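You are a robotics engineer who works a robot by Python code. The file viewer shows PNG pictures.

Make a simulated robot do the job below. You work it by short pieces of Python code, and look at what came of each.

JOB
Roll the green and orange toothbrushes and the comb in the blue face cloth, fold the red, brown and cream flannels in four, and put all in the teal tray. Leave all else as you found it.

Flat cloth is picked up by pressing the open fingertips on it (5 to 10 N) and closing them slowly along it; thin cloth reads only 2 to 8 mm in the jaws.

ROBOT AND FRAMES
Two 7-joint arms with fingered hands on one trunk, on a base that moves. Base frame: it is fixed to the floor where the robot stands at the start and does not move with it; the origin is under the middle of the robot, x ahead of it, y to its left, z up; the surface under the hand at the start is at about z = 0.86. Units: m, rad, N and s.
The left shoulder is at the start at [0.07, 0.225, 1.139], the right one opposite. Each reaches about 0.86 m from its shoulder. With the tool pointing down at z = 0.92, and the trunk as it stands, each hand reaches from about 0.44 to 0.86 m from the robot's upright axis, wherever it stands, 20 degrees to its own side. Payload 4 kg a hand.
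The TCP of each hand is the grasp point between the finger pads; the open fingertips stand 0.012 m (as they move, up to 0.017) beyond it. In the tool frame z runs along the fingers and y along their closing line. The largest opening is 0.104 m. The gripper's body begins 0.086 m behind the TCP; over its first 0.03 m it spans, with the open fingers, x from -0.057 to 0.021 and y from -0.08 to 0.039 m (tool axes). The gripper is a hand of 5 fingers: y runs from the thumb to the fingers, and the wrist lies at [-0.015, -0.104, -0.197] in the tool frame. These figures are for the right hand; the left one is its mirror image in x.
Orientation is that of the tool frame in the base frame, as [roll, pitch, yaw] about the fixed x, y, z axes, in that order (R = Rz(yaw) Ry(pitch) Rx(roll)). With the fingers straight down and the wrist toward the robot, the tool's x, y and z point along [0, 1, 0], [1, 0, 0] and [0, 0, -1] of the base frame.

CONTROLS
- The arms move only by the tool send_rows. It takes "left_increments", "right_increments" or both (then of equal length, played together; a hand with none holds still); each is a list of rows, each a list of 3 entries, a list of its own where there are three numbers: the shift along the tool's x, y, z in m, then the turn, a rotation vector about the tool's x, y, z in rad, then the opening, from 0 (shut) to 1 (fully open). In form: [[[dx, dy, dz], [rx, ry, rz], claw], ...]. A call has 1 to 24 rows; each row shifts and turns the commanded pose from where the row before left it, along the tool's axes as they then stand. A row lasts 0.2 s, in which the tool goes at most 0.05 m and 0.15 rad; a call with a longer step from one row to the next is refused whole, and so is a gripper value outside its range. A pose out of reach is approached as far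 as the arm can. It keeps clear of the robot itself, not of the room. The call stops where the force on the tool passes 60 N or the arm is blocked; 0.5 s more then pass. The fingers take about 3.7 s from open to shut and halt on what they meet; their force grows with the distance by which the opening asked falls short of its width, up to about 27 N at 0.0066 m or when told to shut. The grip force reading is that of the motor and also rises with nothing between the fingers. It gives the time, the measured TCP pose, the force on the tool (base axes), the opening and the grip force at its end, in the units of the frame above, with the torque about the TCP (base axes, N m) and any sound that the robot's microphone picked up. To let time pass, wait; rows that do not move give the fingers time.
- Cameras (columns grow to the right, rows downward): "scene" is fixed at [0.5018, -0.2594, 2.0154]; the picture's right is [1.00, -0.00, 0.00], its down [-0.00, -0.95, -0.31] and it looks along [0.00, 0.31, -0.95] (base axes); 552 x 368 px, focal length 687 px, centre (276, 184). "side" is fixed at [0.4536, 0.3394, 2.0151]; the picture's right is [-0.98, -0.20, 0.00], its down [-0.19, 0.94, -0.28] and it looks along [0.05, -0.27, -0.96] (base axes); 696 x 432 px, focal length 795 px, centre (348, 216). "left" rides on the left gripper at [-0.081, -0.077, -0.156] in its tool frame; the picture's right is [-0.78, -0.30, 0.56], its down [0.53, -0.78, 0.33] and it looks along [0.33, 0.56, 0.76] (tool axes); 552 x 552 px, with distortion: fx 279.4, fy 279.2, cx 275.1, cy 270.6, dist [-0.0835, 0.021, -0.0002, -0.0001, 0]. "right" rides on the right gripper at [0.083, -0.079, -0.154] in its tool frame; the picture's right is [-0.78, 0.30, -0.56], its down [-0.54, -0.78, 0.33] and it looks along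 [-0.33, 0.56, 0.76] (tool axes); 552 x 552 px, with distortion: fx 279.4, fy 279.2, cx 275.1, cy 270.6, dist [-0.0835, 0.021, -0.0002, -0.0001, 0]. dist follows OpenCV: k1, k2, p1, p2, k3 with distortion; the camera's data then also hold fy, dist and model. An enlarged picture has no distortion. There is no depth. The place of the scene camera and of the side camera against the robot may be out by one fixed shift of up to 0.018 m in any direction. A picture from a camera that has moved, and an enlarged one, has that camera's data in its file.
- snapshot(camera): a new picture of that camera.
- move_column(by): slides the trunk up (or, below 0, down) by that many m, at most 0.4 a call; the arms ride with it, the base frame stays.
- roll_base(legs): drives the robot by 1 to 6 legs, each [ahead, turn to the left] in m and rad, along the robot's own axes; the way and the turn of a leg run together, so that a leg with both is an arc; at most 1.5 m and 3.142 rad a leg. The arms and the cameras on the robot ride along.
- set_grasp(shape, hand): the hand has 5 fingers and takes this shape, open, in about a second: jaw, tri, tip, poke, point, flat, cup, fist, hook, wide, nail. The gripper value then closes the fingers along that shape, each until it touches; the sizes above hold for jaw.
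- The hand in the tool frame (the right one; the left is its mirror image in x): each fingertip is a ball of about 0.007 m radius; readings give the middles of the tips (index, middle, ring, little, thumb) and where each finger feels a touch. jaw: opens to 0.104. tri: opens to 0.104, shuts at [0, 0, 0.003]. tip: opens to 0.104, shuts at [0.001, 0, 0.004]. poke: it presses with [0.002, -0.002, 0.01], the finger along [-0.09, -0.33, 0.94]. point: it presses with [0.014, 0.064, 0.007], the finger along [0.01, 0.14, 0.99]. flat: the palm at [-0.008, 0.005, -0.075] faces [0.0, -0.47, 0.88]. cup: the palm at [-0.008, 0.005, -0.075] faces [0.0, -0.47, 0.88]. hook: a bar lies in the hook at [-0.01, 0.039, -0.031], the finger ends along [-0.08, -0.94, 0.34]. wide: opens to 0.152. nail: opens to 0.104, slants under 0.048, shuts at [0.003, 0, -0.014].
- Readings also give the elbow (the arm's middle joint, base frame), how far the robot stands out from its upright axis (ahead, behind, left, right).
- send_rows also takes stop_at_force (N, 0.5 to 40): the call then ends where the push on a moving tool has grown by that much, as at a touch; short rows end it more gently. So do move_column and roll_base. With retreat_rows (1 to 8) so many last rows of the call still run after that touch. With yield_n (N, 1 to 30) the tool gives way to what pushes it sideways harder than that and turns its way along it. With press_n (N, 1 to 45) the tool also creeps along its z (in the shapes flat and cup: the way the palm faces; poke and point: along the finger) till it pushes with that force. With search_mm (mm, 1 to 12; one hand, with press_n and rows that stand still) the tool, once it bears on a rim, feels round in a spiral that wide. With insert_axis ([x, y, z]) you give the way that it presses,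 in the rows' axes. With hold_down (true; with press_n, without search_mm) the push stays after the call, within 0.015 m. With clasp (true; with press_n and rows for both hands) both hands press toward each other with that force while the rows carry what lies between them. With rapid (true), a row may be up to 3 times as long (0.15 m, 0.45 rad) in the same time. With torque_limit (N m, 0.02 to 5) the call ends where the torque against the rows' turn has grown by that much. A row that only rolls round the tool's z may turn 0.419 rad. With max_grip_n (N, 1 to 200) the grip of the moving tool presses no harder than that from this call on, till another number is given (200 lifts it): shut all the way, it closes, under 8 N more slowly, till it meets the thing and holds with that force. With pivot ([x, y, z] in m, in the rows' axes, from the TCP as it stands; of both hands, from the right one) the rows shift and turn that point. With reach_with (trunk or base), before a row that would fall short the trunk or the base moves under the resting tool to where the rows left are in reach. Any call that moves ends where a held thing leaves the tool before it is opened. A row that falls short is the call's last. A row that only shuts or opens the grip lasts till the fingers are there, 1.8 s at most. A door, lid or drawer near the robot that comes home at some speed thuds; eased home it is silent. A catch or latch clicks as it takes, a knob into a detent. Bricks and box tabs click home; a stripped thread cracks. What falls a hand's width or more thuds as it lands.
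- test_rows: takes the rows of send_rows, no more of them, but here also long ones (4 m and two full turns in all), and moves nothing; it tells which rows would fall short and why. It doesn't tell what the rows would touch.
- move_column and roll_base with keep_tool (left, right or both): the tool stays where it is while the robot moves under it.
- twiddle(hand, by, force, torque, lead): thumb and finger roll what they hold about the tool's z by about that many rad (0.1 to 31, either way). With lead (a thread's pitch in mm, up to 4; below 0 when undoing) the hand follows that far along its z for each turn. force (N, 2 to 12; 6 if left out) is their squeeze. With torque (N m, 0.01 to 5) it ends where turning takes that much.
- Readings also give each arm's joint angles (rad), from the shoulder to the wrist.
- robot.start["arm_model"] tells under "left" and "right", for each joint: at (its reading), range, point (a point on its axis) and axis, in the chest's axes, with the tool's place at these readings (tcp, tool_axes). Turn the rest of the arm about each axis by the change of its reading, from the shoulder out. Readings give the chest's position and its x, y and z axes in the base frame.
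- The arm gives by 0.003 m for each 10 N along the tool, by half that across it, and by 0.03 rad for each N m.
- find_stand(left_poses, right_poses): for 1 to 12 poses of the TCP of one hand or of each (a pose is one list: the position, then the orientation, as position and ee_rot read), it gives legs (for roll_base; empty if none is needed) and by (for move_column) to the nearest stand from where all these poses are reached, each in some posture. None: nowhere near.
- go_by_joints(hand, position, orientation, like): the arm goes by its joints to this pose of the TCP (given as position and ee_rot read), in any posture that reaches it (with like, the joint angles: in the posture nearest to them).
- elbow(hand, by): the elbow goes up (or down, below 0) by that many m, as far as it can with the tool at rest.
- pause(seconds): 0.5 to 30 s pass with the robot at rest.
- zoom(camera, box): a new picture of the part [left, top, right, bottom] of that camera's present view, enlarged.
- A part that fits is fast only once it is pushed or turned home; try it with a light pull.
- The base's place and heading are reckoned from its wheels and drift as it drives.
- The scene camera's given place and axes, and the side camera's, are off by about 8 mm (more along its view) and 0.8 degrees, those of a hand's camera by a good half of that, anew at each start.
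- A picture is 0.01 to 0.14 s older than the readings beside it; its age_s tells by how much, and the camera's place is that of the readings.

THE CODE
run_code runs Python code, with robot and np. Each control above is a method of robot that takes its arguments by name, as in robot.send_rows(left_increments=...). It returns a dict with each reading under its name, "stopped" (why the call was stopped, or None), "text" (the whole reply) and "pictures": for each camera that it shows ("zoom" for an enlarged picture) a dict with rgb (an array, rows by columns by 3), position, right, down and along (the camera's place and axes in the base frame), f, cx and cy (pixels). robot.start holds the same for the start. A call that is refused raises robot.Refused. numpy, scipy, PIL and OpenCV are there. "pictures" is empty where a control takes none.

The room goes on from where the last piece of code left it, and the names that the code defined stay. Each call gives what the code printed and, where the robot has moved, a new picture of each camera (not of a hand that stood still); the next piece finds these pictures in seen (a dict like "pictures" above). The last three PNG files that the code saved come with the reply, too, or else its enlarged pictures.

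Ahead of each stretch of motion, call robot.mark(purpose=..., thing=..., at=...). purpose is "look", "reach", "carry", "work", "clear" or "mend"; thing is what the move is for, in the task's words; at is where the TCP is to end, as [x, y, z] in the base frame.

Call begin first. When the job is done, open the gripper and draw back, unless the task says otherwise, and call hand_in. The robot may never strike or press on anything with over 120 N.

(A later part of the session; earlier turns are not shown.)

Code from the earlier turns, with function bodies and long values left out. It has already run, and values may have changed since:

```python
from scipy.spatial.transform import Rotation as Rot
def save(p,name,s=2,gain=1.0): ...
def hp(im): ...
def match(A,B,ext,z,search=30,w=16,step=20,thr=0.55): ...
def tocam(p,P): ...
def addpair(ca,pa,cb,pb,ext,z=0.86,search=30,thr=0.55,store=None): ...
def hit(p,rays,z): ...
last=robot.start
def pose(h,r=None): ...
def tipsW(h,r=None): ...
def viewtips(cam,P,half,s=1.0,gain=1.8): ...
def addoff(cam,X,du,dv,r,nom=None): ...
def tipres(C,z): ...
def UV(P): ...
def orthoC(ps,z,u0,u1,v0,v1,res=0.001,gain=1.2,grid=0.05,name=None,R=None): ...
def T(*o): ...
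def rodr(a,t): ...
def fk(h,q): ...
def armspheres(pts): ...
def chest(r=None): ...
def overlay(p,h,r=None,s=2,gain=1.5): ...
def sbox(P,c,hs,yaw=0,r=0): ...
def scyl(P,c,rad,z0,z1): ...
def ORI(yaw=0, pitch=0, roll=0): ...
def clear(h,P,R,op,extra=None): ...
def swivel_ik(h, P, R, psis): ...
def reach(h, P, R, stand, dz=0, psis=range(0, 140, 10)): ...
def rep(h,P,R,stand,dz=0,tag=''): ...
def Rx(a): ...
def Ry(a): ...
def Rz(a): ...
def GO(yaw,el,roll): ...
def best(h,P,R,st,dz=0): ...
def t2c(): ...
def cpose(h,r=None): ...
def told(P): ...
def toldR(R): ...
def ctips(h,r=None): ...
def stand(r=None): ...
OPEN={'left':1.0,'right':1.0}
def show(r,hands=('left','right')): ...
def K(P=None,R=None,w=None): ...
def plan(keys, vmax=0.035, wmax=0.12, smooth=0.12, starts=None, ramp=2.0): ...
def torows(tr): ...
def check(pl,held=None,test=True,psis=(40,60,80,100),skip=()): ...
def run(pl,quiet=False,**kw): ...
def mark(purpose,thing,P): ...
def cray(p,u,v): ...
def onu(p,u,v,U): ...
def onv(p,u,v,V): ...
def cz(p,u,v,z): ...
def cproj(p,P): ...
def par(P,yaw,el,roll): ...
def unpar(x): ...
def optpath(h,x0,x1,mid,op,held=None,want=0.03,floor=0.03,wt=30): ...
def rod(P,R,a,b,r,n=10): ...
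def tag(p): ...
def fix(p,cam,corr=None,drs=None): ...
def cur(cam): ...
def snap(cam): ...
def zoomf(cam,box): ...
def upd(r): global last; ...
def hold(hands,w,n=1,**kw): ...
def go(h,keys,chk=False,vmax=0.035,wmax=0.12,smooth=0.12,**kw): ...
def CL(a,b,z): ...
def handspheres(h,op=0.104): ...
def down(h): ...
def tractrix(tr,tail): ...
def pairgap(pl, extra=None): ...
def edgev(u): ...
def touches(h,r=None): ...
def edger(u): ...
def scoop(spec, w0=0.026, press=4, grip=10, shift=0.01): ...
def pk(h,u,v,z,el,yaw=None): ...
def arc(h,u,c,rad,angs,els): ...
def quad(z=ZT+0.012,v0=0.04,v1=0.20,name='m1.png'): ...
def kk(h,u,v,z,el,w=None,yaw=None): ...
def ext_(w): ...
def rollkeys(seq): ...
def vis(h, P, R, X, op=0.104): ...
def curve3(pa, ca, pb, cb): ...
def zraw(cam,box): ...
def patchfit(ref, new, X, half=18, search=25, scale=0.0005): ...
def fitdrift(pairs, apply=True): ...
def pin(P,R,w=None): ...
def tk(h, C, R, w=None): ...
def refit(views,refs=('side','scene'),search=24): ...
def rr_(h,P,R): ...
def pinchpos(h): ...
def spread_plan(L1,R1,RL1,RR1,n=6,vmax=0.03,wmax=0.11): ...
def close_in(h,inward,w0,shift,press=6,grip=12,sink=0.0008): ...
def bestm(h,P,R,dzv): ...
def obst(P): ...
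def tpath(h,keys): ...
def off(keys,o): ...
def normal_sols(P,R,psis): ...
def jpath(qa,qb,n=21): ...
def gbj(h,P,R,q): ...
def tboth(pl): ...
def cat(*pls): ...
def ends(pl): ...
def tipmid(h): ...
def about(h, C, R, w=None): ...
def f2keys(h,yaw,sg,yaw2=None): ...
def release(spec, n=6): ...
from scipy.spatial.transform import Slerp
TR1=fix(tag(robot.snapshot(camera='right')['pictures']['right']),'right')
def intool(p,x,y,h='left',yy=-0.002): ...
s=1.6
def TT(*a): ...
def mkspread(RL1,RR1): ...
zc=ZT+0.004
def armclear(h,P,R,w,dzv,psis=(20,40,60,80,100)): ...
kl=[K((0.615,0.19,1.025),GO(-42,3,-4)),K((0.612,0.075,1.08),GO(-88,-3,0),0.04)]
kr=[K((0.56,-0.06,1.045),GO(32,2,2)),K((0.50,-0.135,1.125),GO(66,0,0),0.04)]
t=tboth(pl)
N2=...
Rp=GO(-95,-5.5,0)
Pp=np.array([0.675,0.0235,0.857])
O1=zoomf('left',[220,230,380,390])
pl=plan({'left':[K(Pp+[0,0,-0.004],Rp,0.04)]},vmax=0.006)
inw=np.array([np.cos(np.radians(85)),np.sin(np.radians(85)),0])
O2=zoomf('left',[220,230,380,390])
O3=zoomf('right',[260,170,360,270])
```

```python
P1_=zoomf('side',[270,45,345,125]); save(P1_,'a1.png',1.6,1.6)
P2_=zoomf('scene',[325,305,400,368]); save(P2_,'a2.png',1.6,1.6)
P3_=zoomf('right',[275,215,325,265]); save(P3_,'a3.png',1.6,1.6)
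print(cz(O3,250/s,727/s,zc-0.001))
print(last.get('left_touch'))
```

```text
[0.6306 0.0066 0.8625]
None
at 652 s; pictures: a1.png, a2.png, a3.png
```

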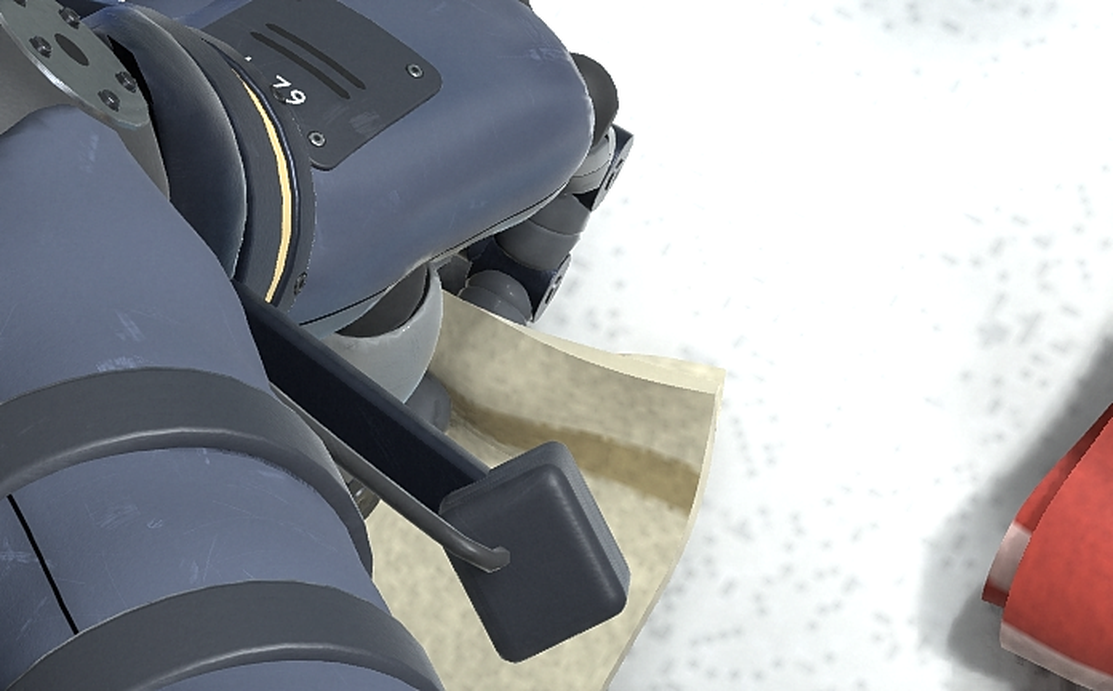

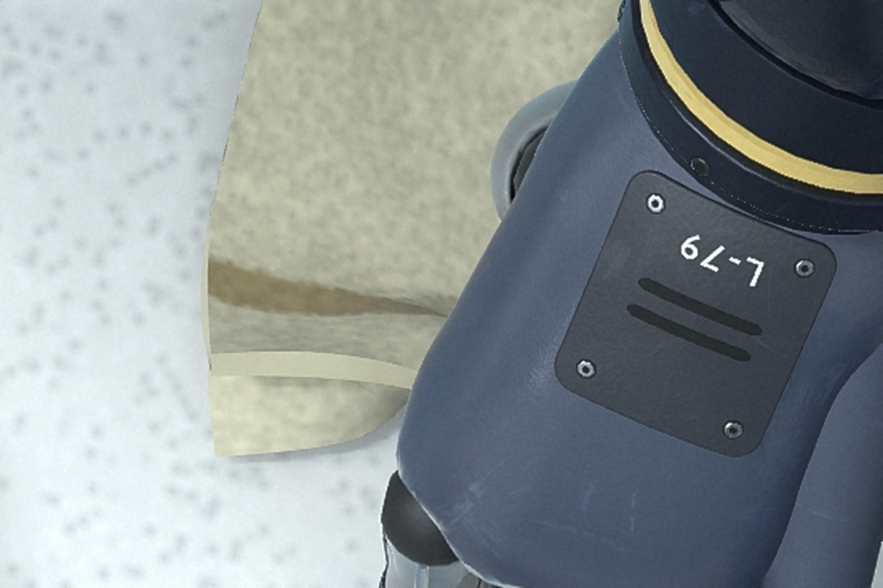

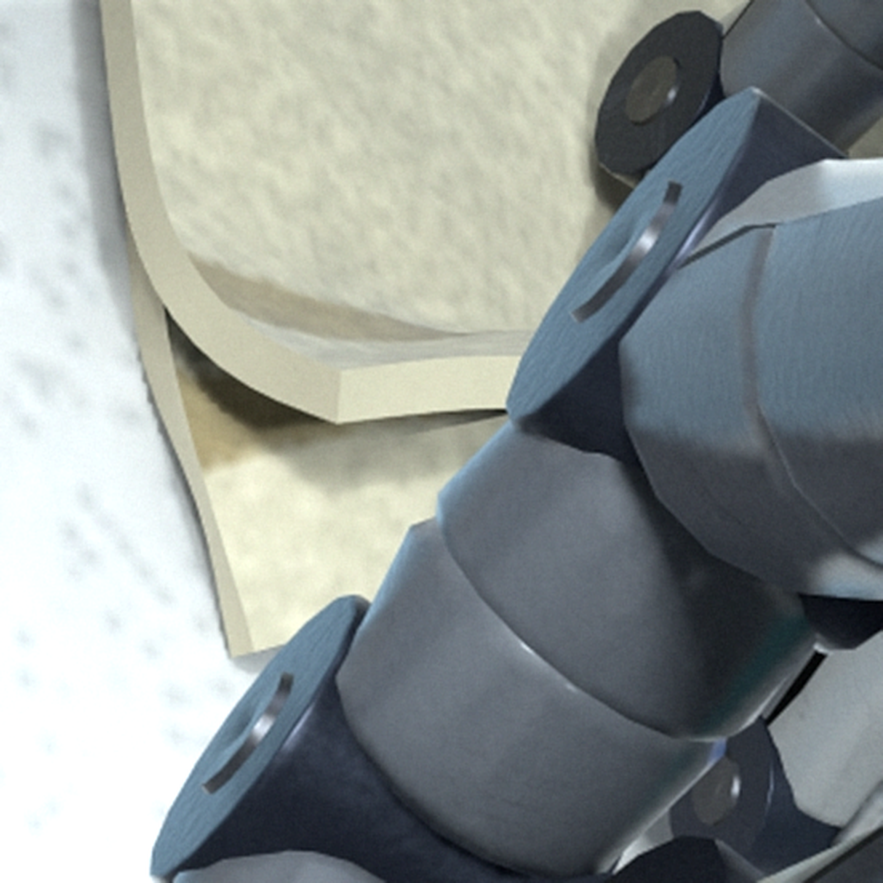

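```python
mark('work','cream flannel',(0.685,0.20,0.883))
m0=tipmid('left'); print(m0)
tt=np.array([np.cos(np.radians(86)),np.sin(np.radians(86)),0])
keys=[about('left',m0+tt*0.002+[0,0,0.018],Rp),about('left',m0+tt*0.016+[0,0,0.05],GO(-94,-5,0))]
pl=plan({'left':keys},vmax=0.012,wmax=0.06,smooth=0.2); r=run(pl)
P2_=zoomf('scene',[325,288,425,368]); save(P2_,'a2.png',1.6,1.6)
P3_=zoomf('right',[260,150,380,270]); save(P3_,'a3.png',1.6,1.6)
P1_=zoomf('left',[220,200,420,400]); save(P1_,'a1.png',1.6,1.8)
```

```text
[0.6734 0.0352 0.8708]
t 654.1 stopped: None
 left: P [0.6786 0.0544 0.902 ] yaw/el/roll -93.6 -5.2 -0.4 F [0.1, -0.9, 1.0] w 0.0046 g 11.9 elbow [0.46 0.31 1.2 ]
at 654 s; pictures: scene, left, side, a2.png, a3.png, a1.png
```

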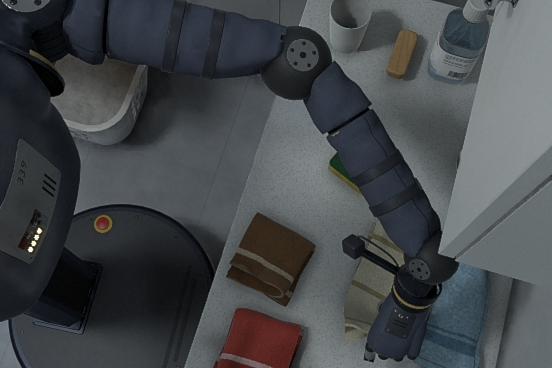

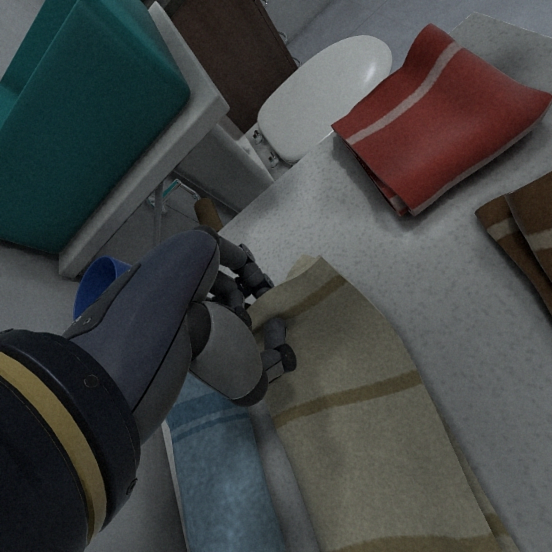

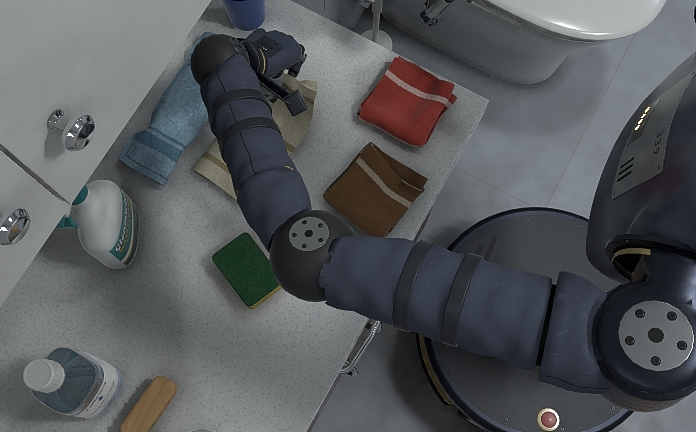

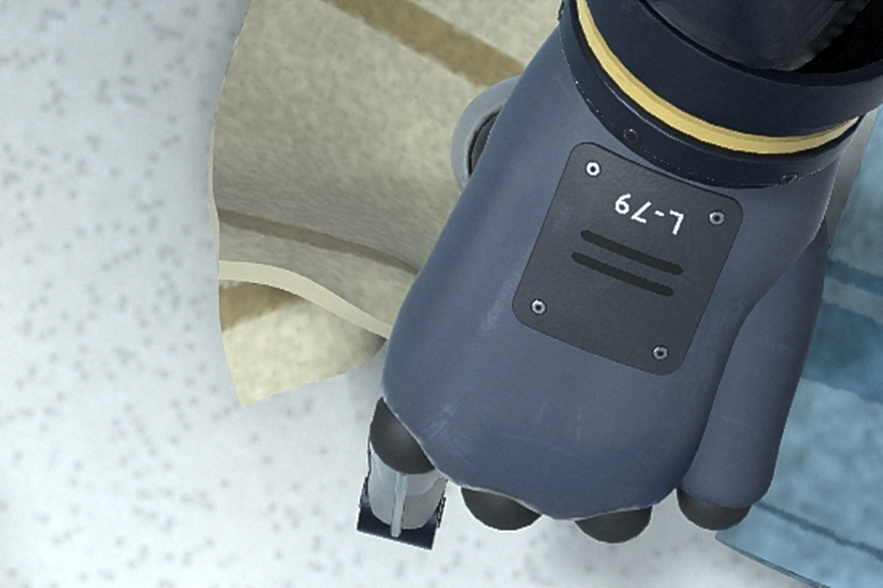

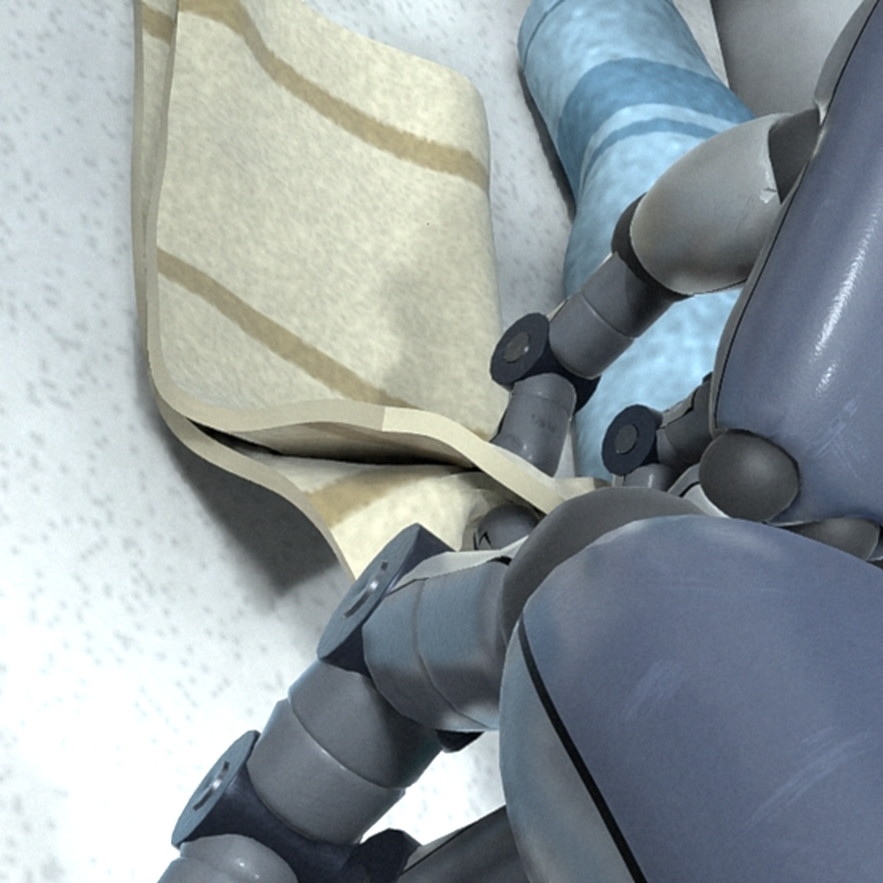

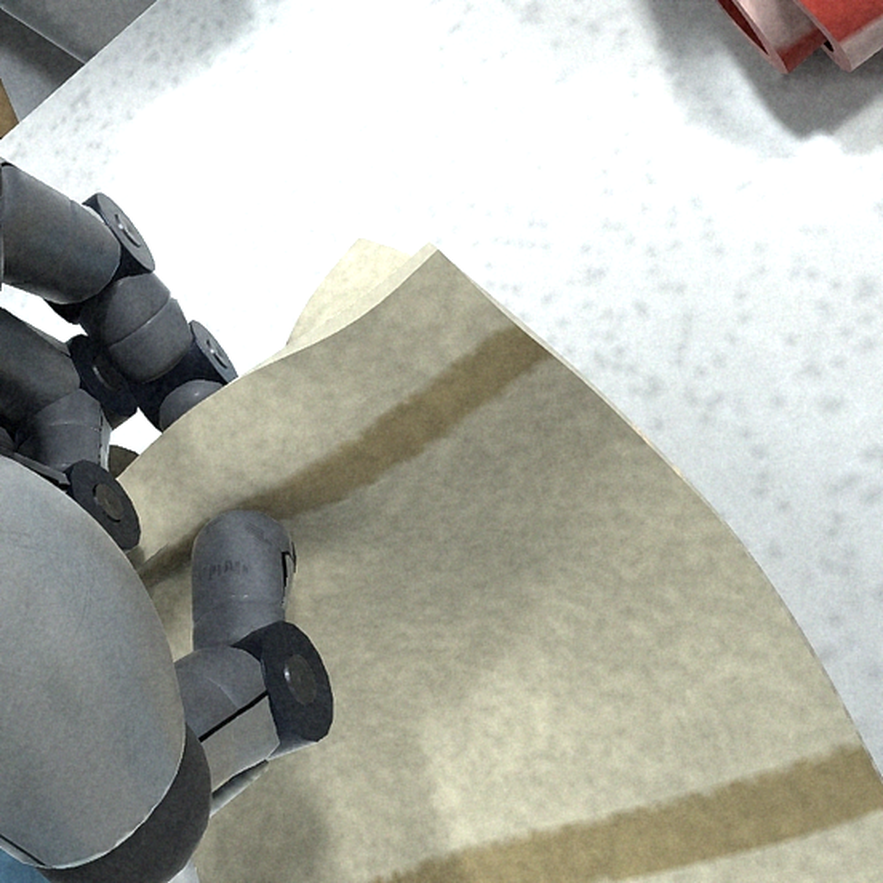

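```python
Q1=zoomf('side',[180,130,280,225]); save(Q1,'a1.png',1.6,1.5)
Q2=zoomf('right',[260,120,360,220]); save(Q2,'a2.png',1.6,1.6)
Q3=zoomf('scene',[335,205,445,315]); save(Q3,'a3.png',1.6,1.6)
```

```text
at 654 s; pictures: a1.png, a2.png, a3.png
```

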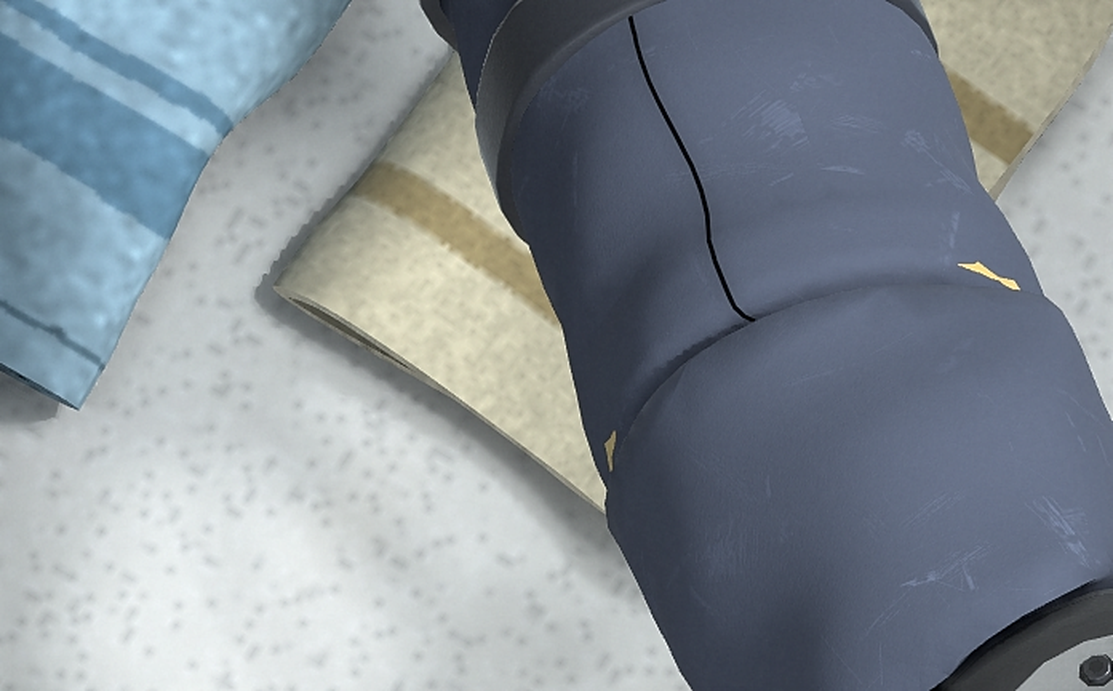

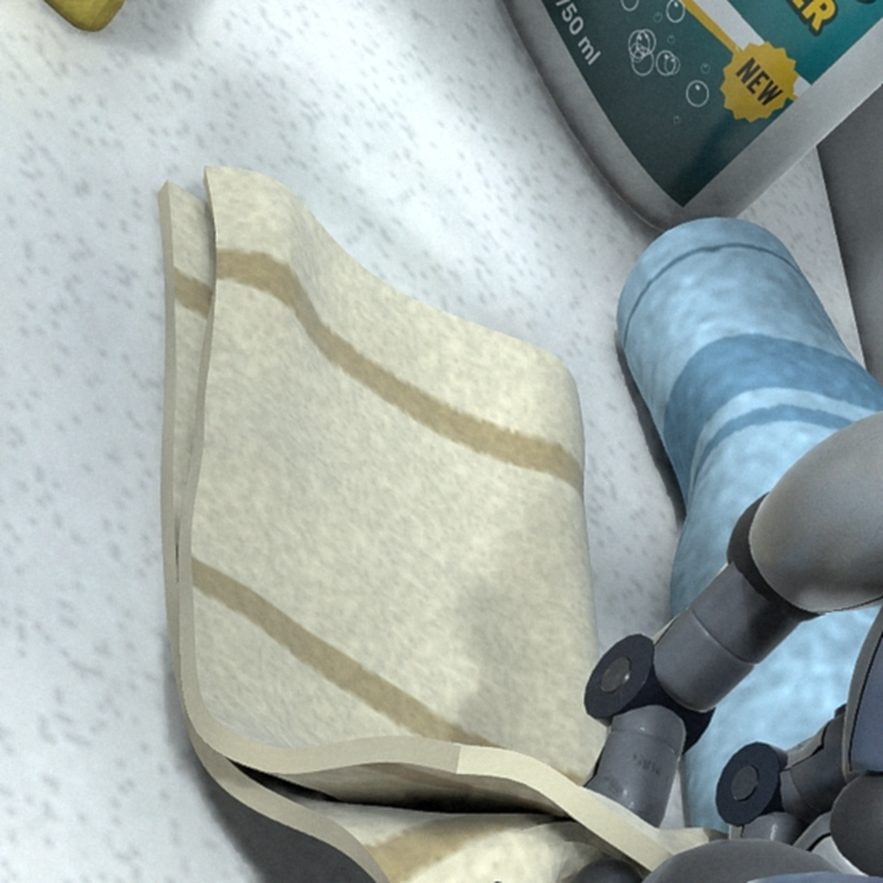

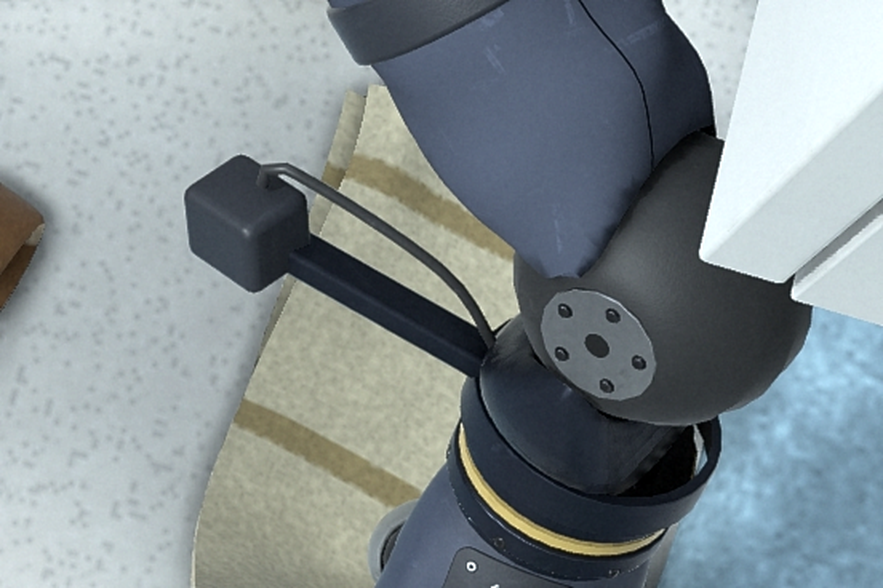

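```python
print('near low corner',TT((Q2,168,181),(Q3,348,92)), cz(Q3,348/s,92/s,zc))
print('near top corner',TT((Q2,210,167),(Q3,371,86)))
print('far corner',cz(Q1,275/s,288/s,0.868),'end',cz(Q1,600/s,505/s,0.868))
print('mid stripe near',TT((Q2,193,578),(Q3,240,411)),cz(Q3,410/s,495/s,0.868))
print(tipmid('left'))
```

```text
near low corner (array([0.6288, 0.2347, 0.8649]), [0.0012, 0.0012]) [0.6299 0.2344 0.8635]
near top corner (array([0.6352, 0.2367, 0.8712]), [0.0009, 0.0009])
far corner [0.7426 0.2254 0.868 ] end [0.6587 0.2324 0.868 ]
mid stripe near (array([0.6227, 0.1243, 0.8699]), [0.0005, 0.0005]) [0.6799 0.1145 0.868 ]
[0.6754 0.0534 0.9166]
at 654 s; pictures: none, as the robot has not moved
```

```python
Re=GO(-94,12,0)
keys=[about('left',(0.677,0.080,0.943),GO(-94,-3,0)),about('left',(0.679,0.12,0.953),GO(-94,2,0)),about('left',(0.681,0.165,0.937),GO(-94,8,0)),about('left',(0.682,0.195,0.901),Re)]
pl=plan({'left':keys},vmax=0.015,wmax=0.06,smooth=0.3); check(pl)
print(tpath('left',keys))
r=run(pl)
P2_=zoomf('scene',[335,205,455,325]); save(P2_,'a2.png',1.6,1.6)
P3_=zoomf('right',[260,115,360,215]); save(P3_,'a3.png',1.6,1.6)
P1_=zoomf('left',[200,180,420,400]); save(P1_,'a1.png',1.6,1.8)
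```

```text
left 14 rows; hand {'spray': (0.013, 14)} low 0.0311 arm {} joint margin 0.57
  test: every row is in reach
left fingertips at the last pose, as now bent (base frame): [[0.707, -0.03, 0.902], [0.726, -0.016, 0.944], [0.742, -0.019, 0.949], [0.754, -0.021, 0.954], [0.715, -0.014, 0.9]]
(4, 'every row is in reach')
t 657.4 stopped: None
 left: P [0.6855 0.1913 0.8862] yaw/el/roll -94.0 11.9 0.1 F [0.6, 1.0, 1.1] w 0.0046 g 11.8 elbow [0.42 0.39 1.16]
at 657 s; pictures: scene, left, side, a2.png, a3.png, a1.png
```

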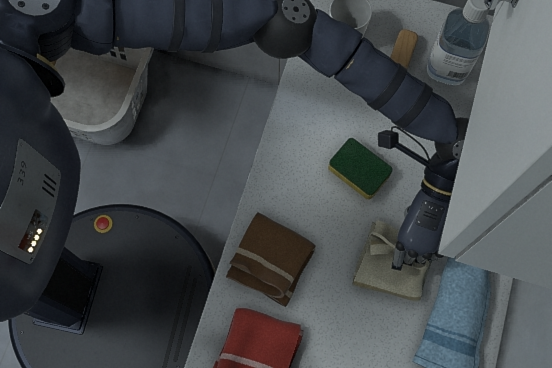

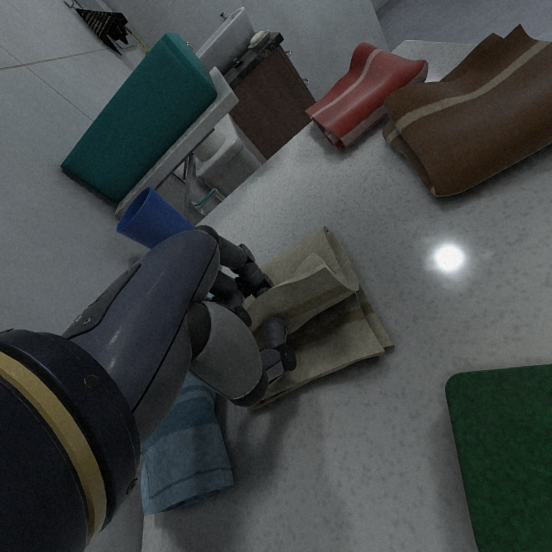

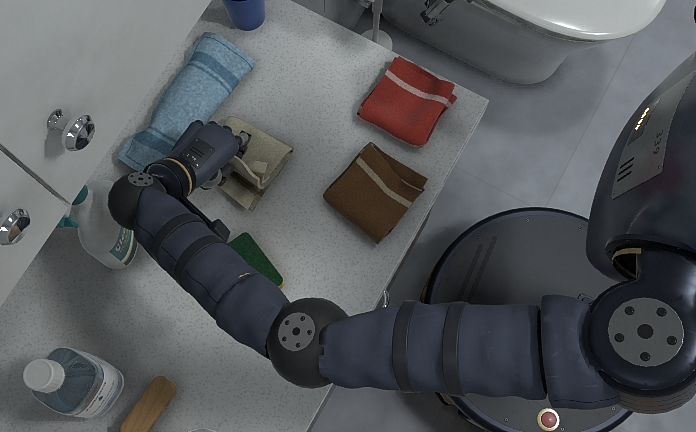

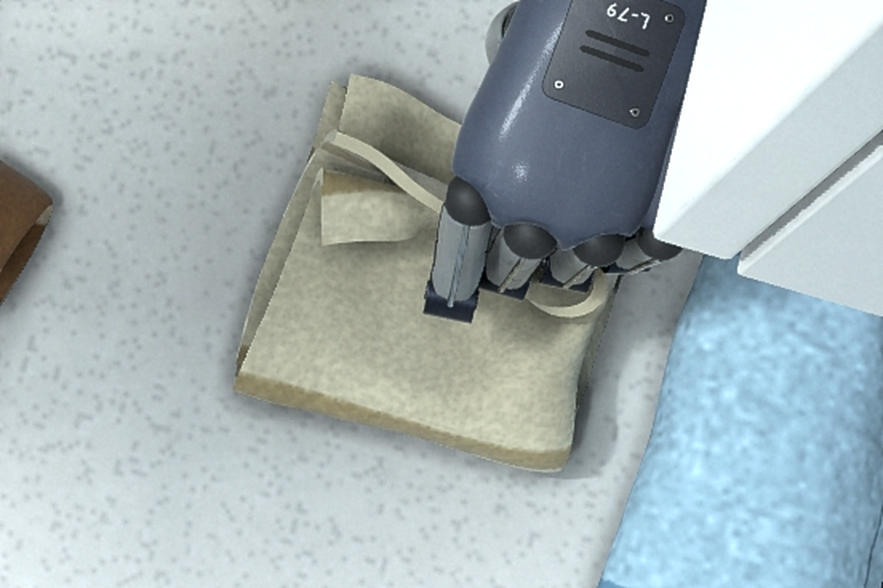

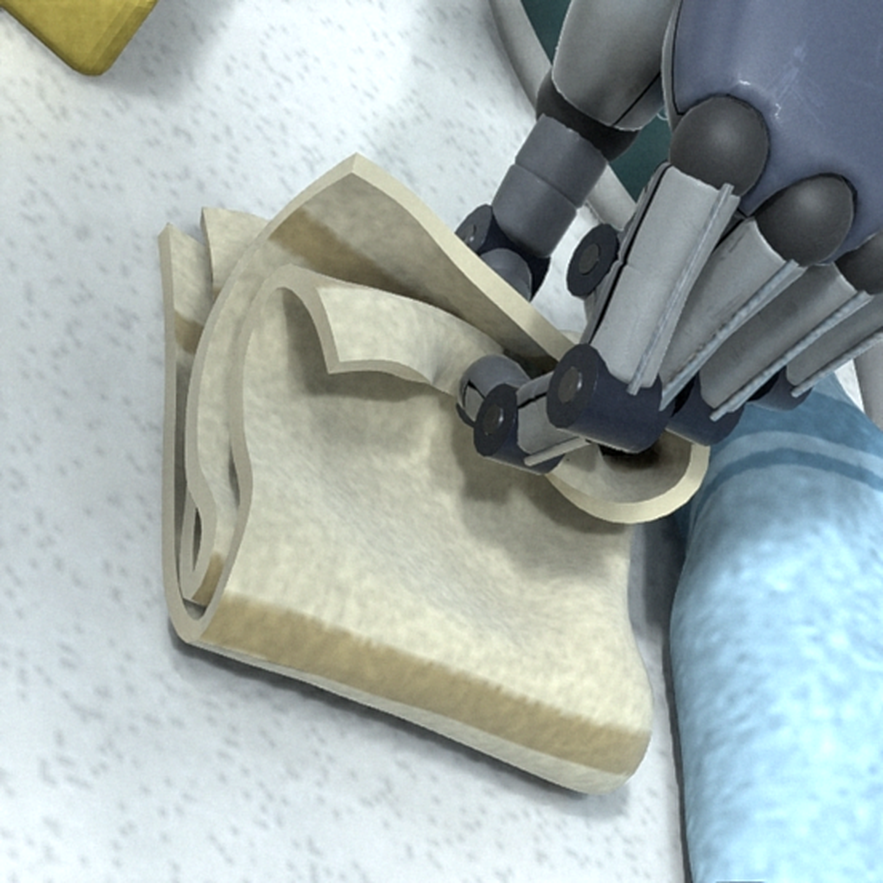

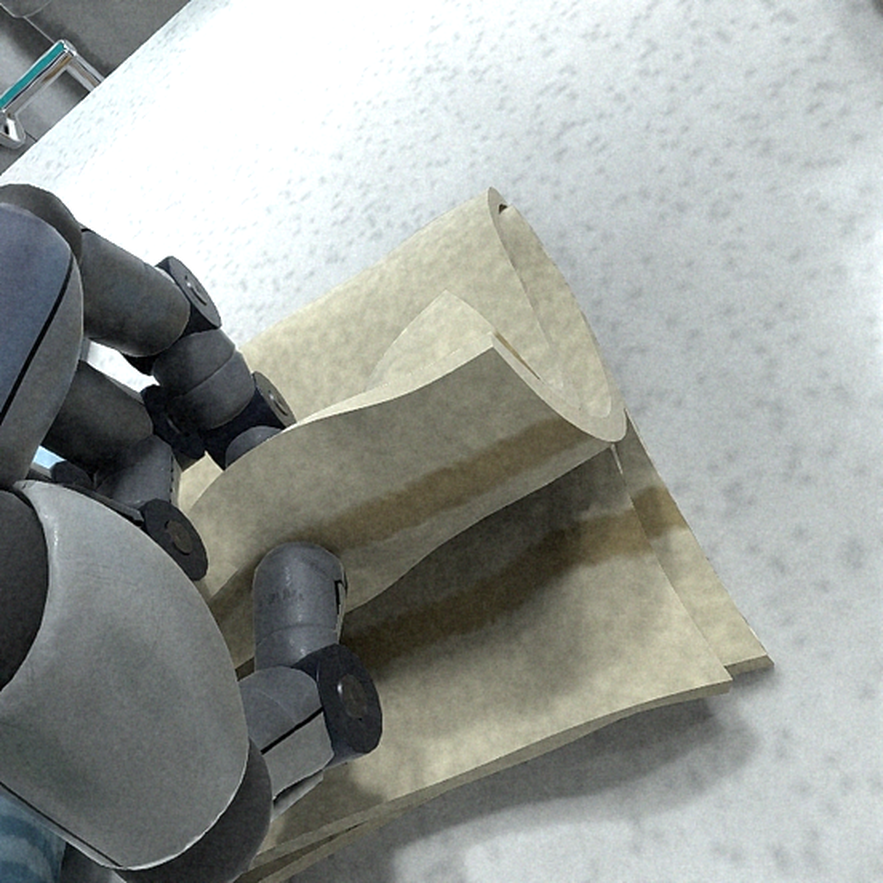

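```python
for q in [(234,390),(400,435),(560,470)]: X=cz(P2_,q[0]/s,q[1]/s,0.870); print('spine',X.round(4),round(float((np.array([0.63,0.235,0])-X)@np.array([0.07,0.998,0])),4))
print(cz(P2_,333/s,82/s,zc))
ttl=np.array([0.07,0.998,0])
pl=release({'left':(ttl,0.04,-0.002)}); e=ends(pl); PL=pl['left'][-1][0]
pl2=plan({'left':[K(PL+ttl*0.016+[-0.008,0,0.014],GO(-90,8,0),0.04),K(PL+ttl*0.022+[-0.035,0,0.07],GO(-80,0,0),0.04)]},vmax=0.014,wmax=0.06,starts=e)
full=cat(pl,pl2); check(full)
hs=handspheres('left',0.04); P,R=pl['left'][-1][:2]; Cc=hs[:,:3]@R.T+P; d=obst(Cc)['spray']-hs[:,3]; i=np.argsort(d)[:3]; print(np.c_[Cc[i],hs[i,3],d[i]].round(3))
```

```text
spine [0.6247 0.1198 0.87  ] 0.1154
spine [0.6819 0.1214 0.87  ] 0.1098
spine [0.7359 0.1256 0.87  ] 0.1017
[0.6302 0.2354 0.8635]
left 17 rows; hand {'spray': (0.007, 8)} low 0.0293 arm {} joint margin 0.66
  test: every row is in reach
left fingertips at the last pose, as now bent (base frame): [[0.689, 0.015, 0.973], [0.704, 0.024, 1.018], [0.72, 0.024, 1.024], [0.732, 0.024, 1.029], [0.694, 0.032, 0.975]]
[[0.711 0.351 1.06  0.039 0.007]
 [0.71  0.325 1.036 0.034 0.022]
 [0.708 0.306 1.02  0.034 0.028]]
at 657 s; pictures: scene, side
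```

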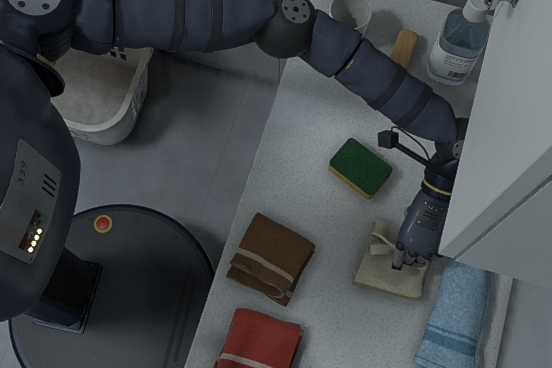

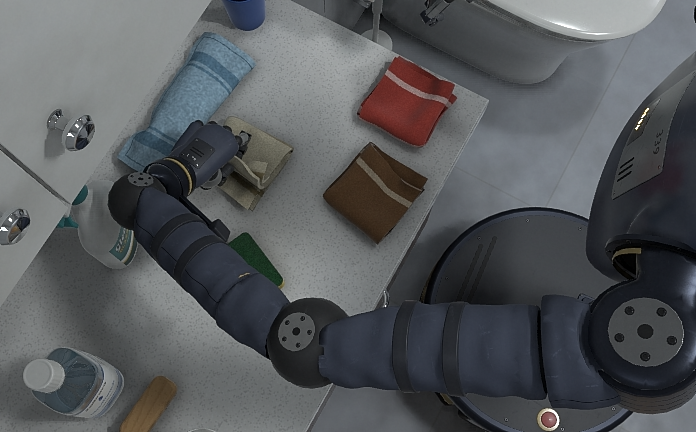

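```python
P,R=cpose('left')
pl=release({'left':(ttl,0.04,-0.003)}); tr=pl['left'][2:]
sl=Slerp([0,1],Rot.from_matrix([R,GO(-93,11,6)])); 
tr=[(P,R,OPEN['left'])]+[(p,sl(i/(len(tr)-2)).as_matrix(),w) for i,(p,_,w) in enumerate(tr[1:])]
pl={'left':tr}; e=ends(pl); PL=tr[-1][0]
pl2=plan({'left':[K(PL+ttl*0.018+[-0.003,0,0.014],GO(-90,8,8),0.04),K(PL+ttl*0.026+[-0.035,0,0.07],GO(-80,0,6),0.04)]},vmax=0.014,wmax=0.06,starts=e)
full=cat(pl,pl2); check(full)
mark('clear','cream flannel',pl2['left'][-1][0])
r=run(full)
P2_=zoomf('scene',[335,205,455,325]); save(P2_,'a2.png',1.6,1.6)
P3_=zoomf('right',[260,115,360,215]); save(P3_,'a3.png',1.6,1.6)
P1_=zoomf('left',[200,180,420,400]); save(P1_,'a1.png',1.6,1.8)
```

```text
left 15 rows; hand {'spray': (0.012, 1)} low 0.0303 arm {} joint margin 0.69
  test: every row is in reach
left fingertips at the last pose, as now bent (base frame): [[0.689, 0.019, 0.973], [0.699, 0.029, 1.019], [0.715, 0.029, 1.027], [0.726, 0.028, 1.033], [0.694, 0.036, 0.975]]
t 660.6 stopped: None
 left: P [0.6533 0.2369 0.9592] yaw/el/roll -80.4 0.2 6.1 F [0.9, 0.2, -0.3] w 0.0407 g 0.1 elbow [0.37 0.49 1.24]
at 661 s; pictures: scene, left, side, a2.png, a3.png, a1.png
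```

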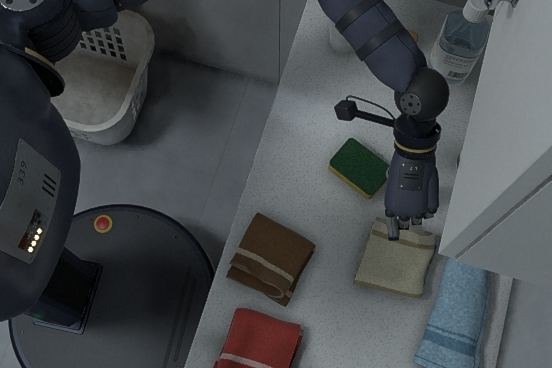

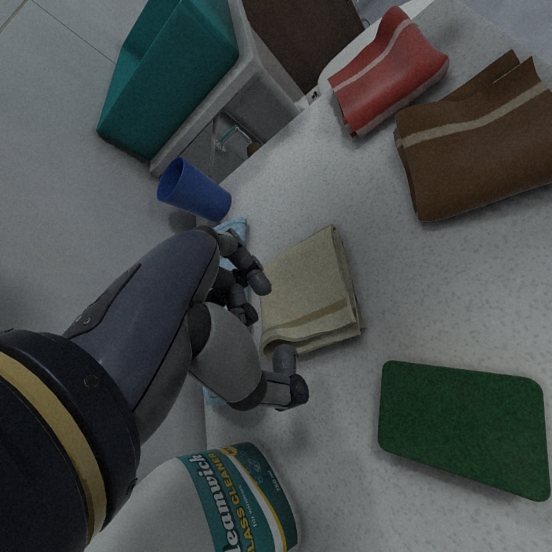

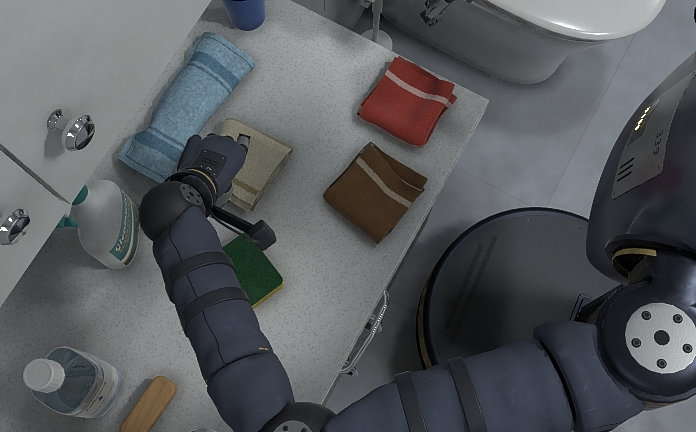

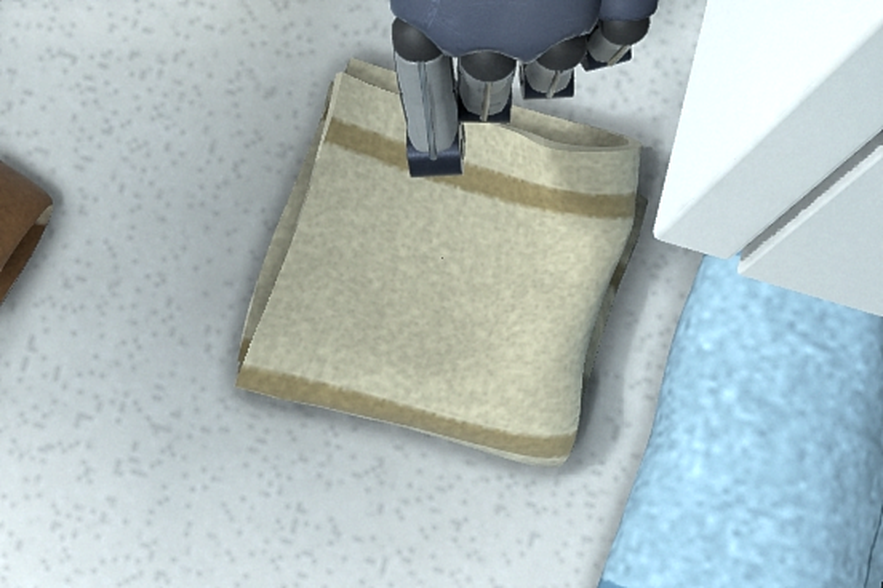

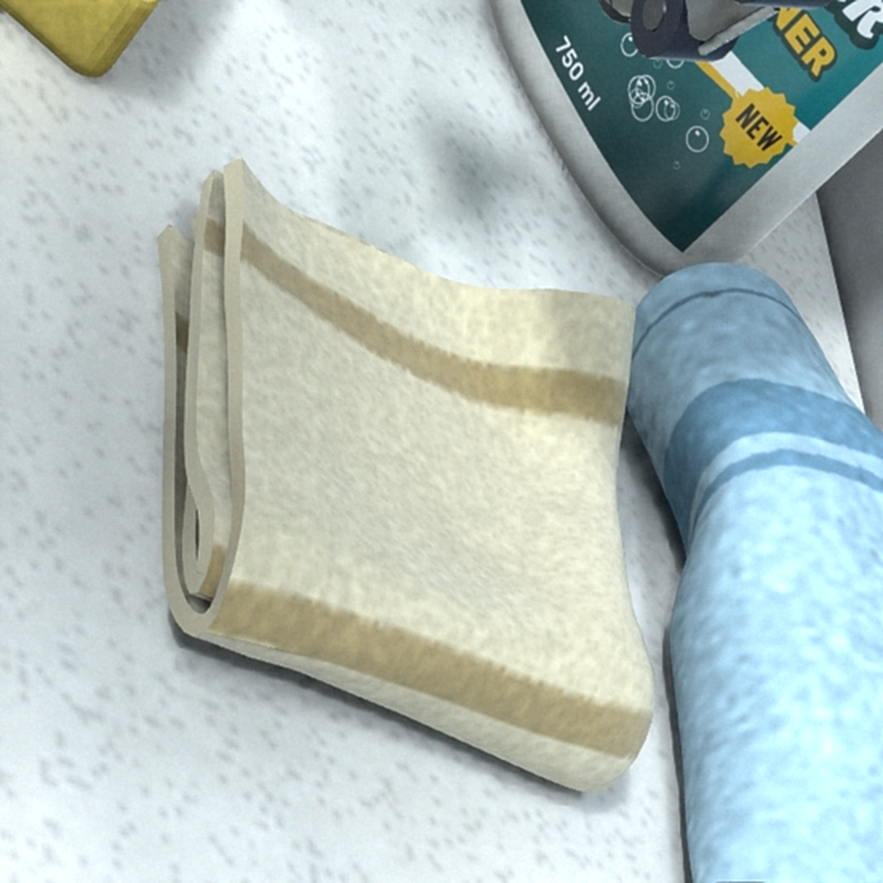

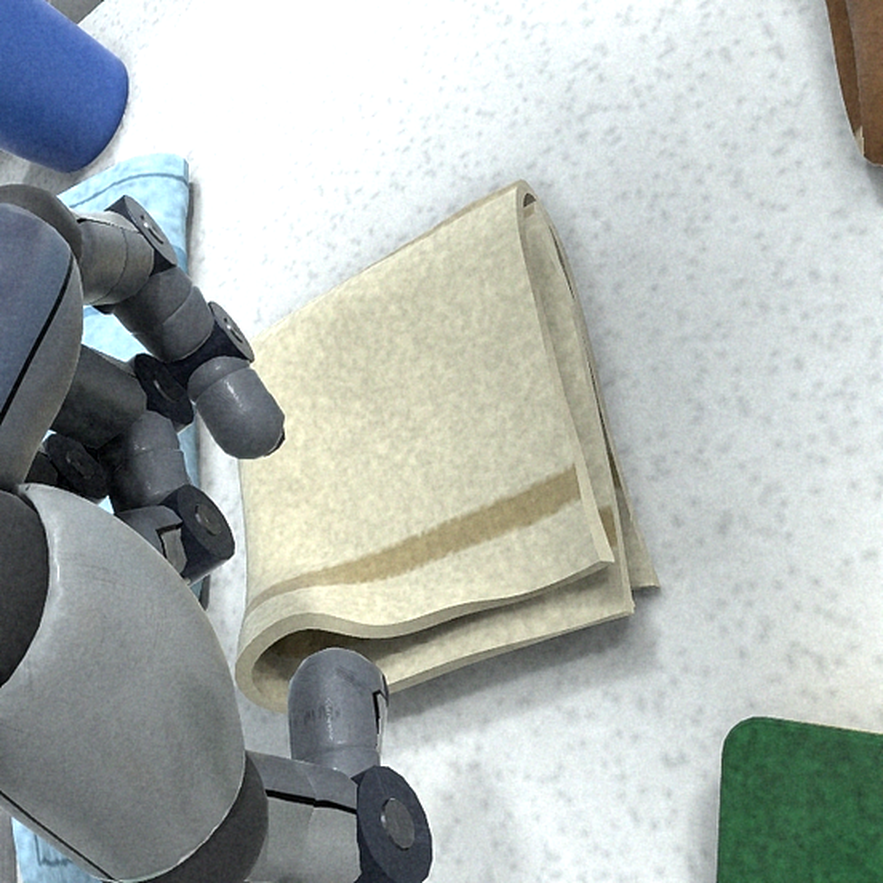

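```python
LZ=zoomf('left',[80,0,280,200]); save(LZ,'a1.png',1.6,1.8)
save(TR1,'a2.png',1.6,1.4)
save(N2,'a3.png',1.6,1.6)
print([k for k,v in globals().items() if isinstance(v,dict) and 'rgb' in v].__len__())
# which stored pictures see the tray?
cands=[]
for k,v in list(globals().items()):
    if isinstance(v,dict) and 'rgb' in v:
        a=v['rgb'].astype(int); m=((a[...,1]-a[...,0])>40)&((a[...,2]-a[...,0])>35)&(abs(a[...,1]-a[...,2])<20)
        if m.mean()>0.03: cands.append((k,round(float(m.mean()),2),np.round(v['position'],2).tolist(),v.get('stand')))
print(cands)
```

```text
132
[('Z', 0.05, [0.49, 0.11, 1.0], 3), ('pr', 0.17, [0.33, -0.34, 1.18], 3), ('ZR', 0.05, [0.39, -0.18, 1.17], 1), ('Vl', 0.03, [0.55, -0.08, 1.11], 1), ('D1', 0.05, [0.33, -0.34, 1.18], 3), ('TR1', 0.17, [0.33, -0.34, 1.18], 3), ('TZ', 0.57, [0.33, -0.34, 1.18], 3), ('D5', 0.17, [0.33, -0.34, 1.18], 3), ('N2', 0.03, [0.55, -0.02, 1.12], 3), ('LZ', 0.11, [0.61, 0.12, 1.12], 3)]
at 661 s; pictures: a1.png, a2.png, a3.png
```

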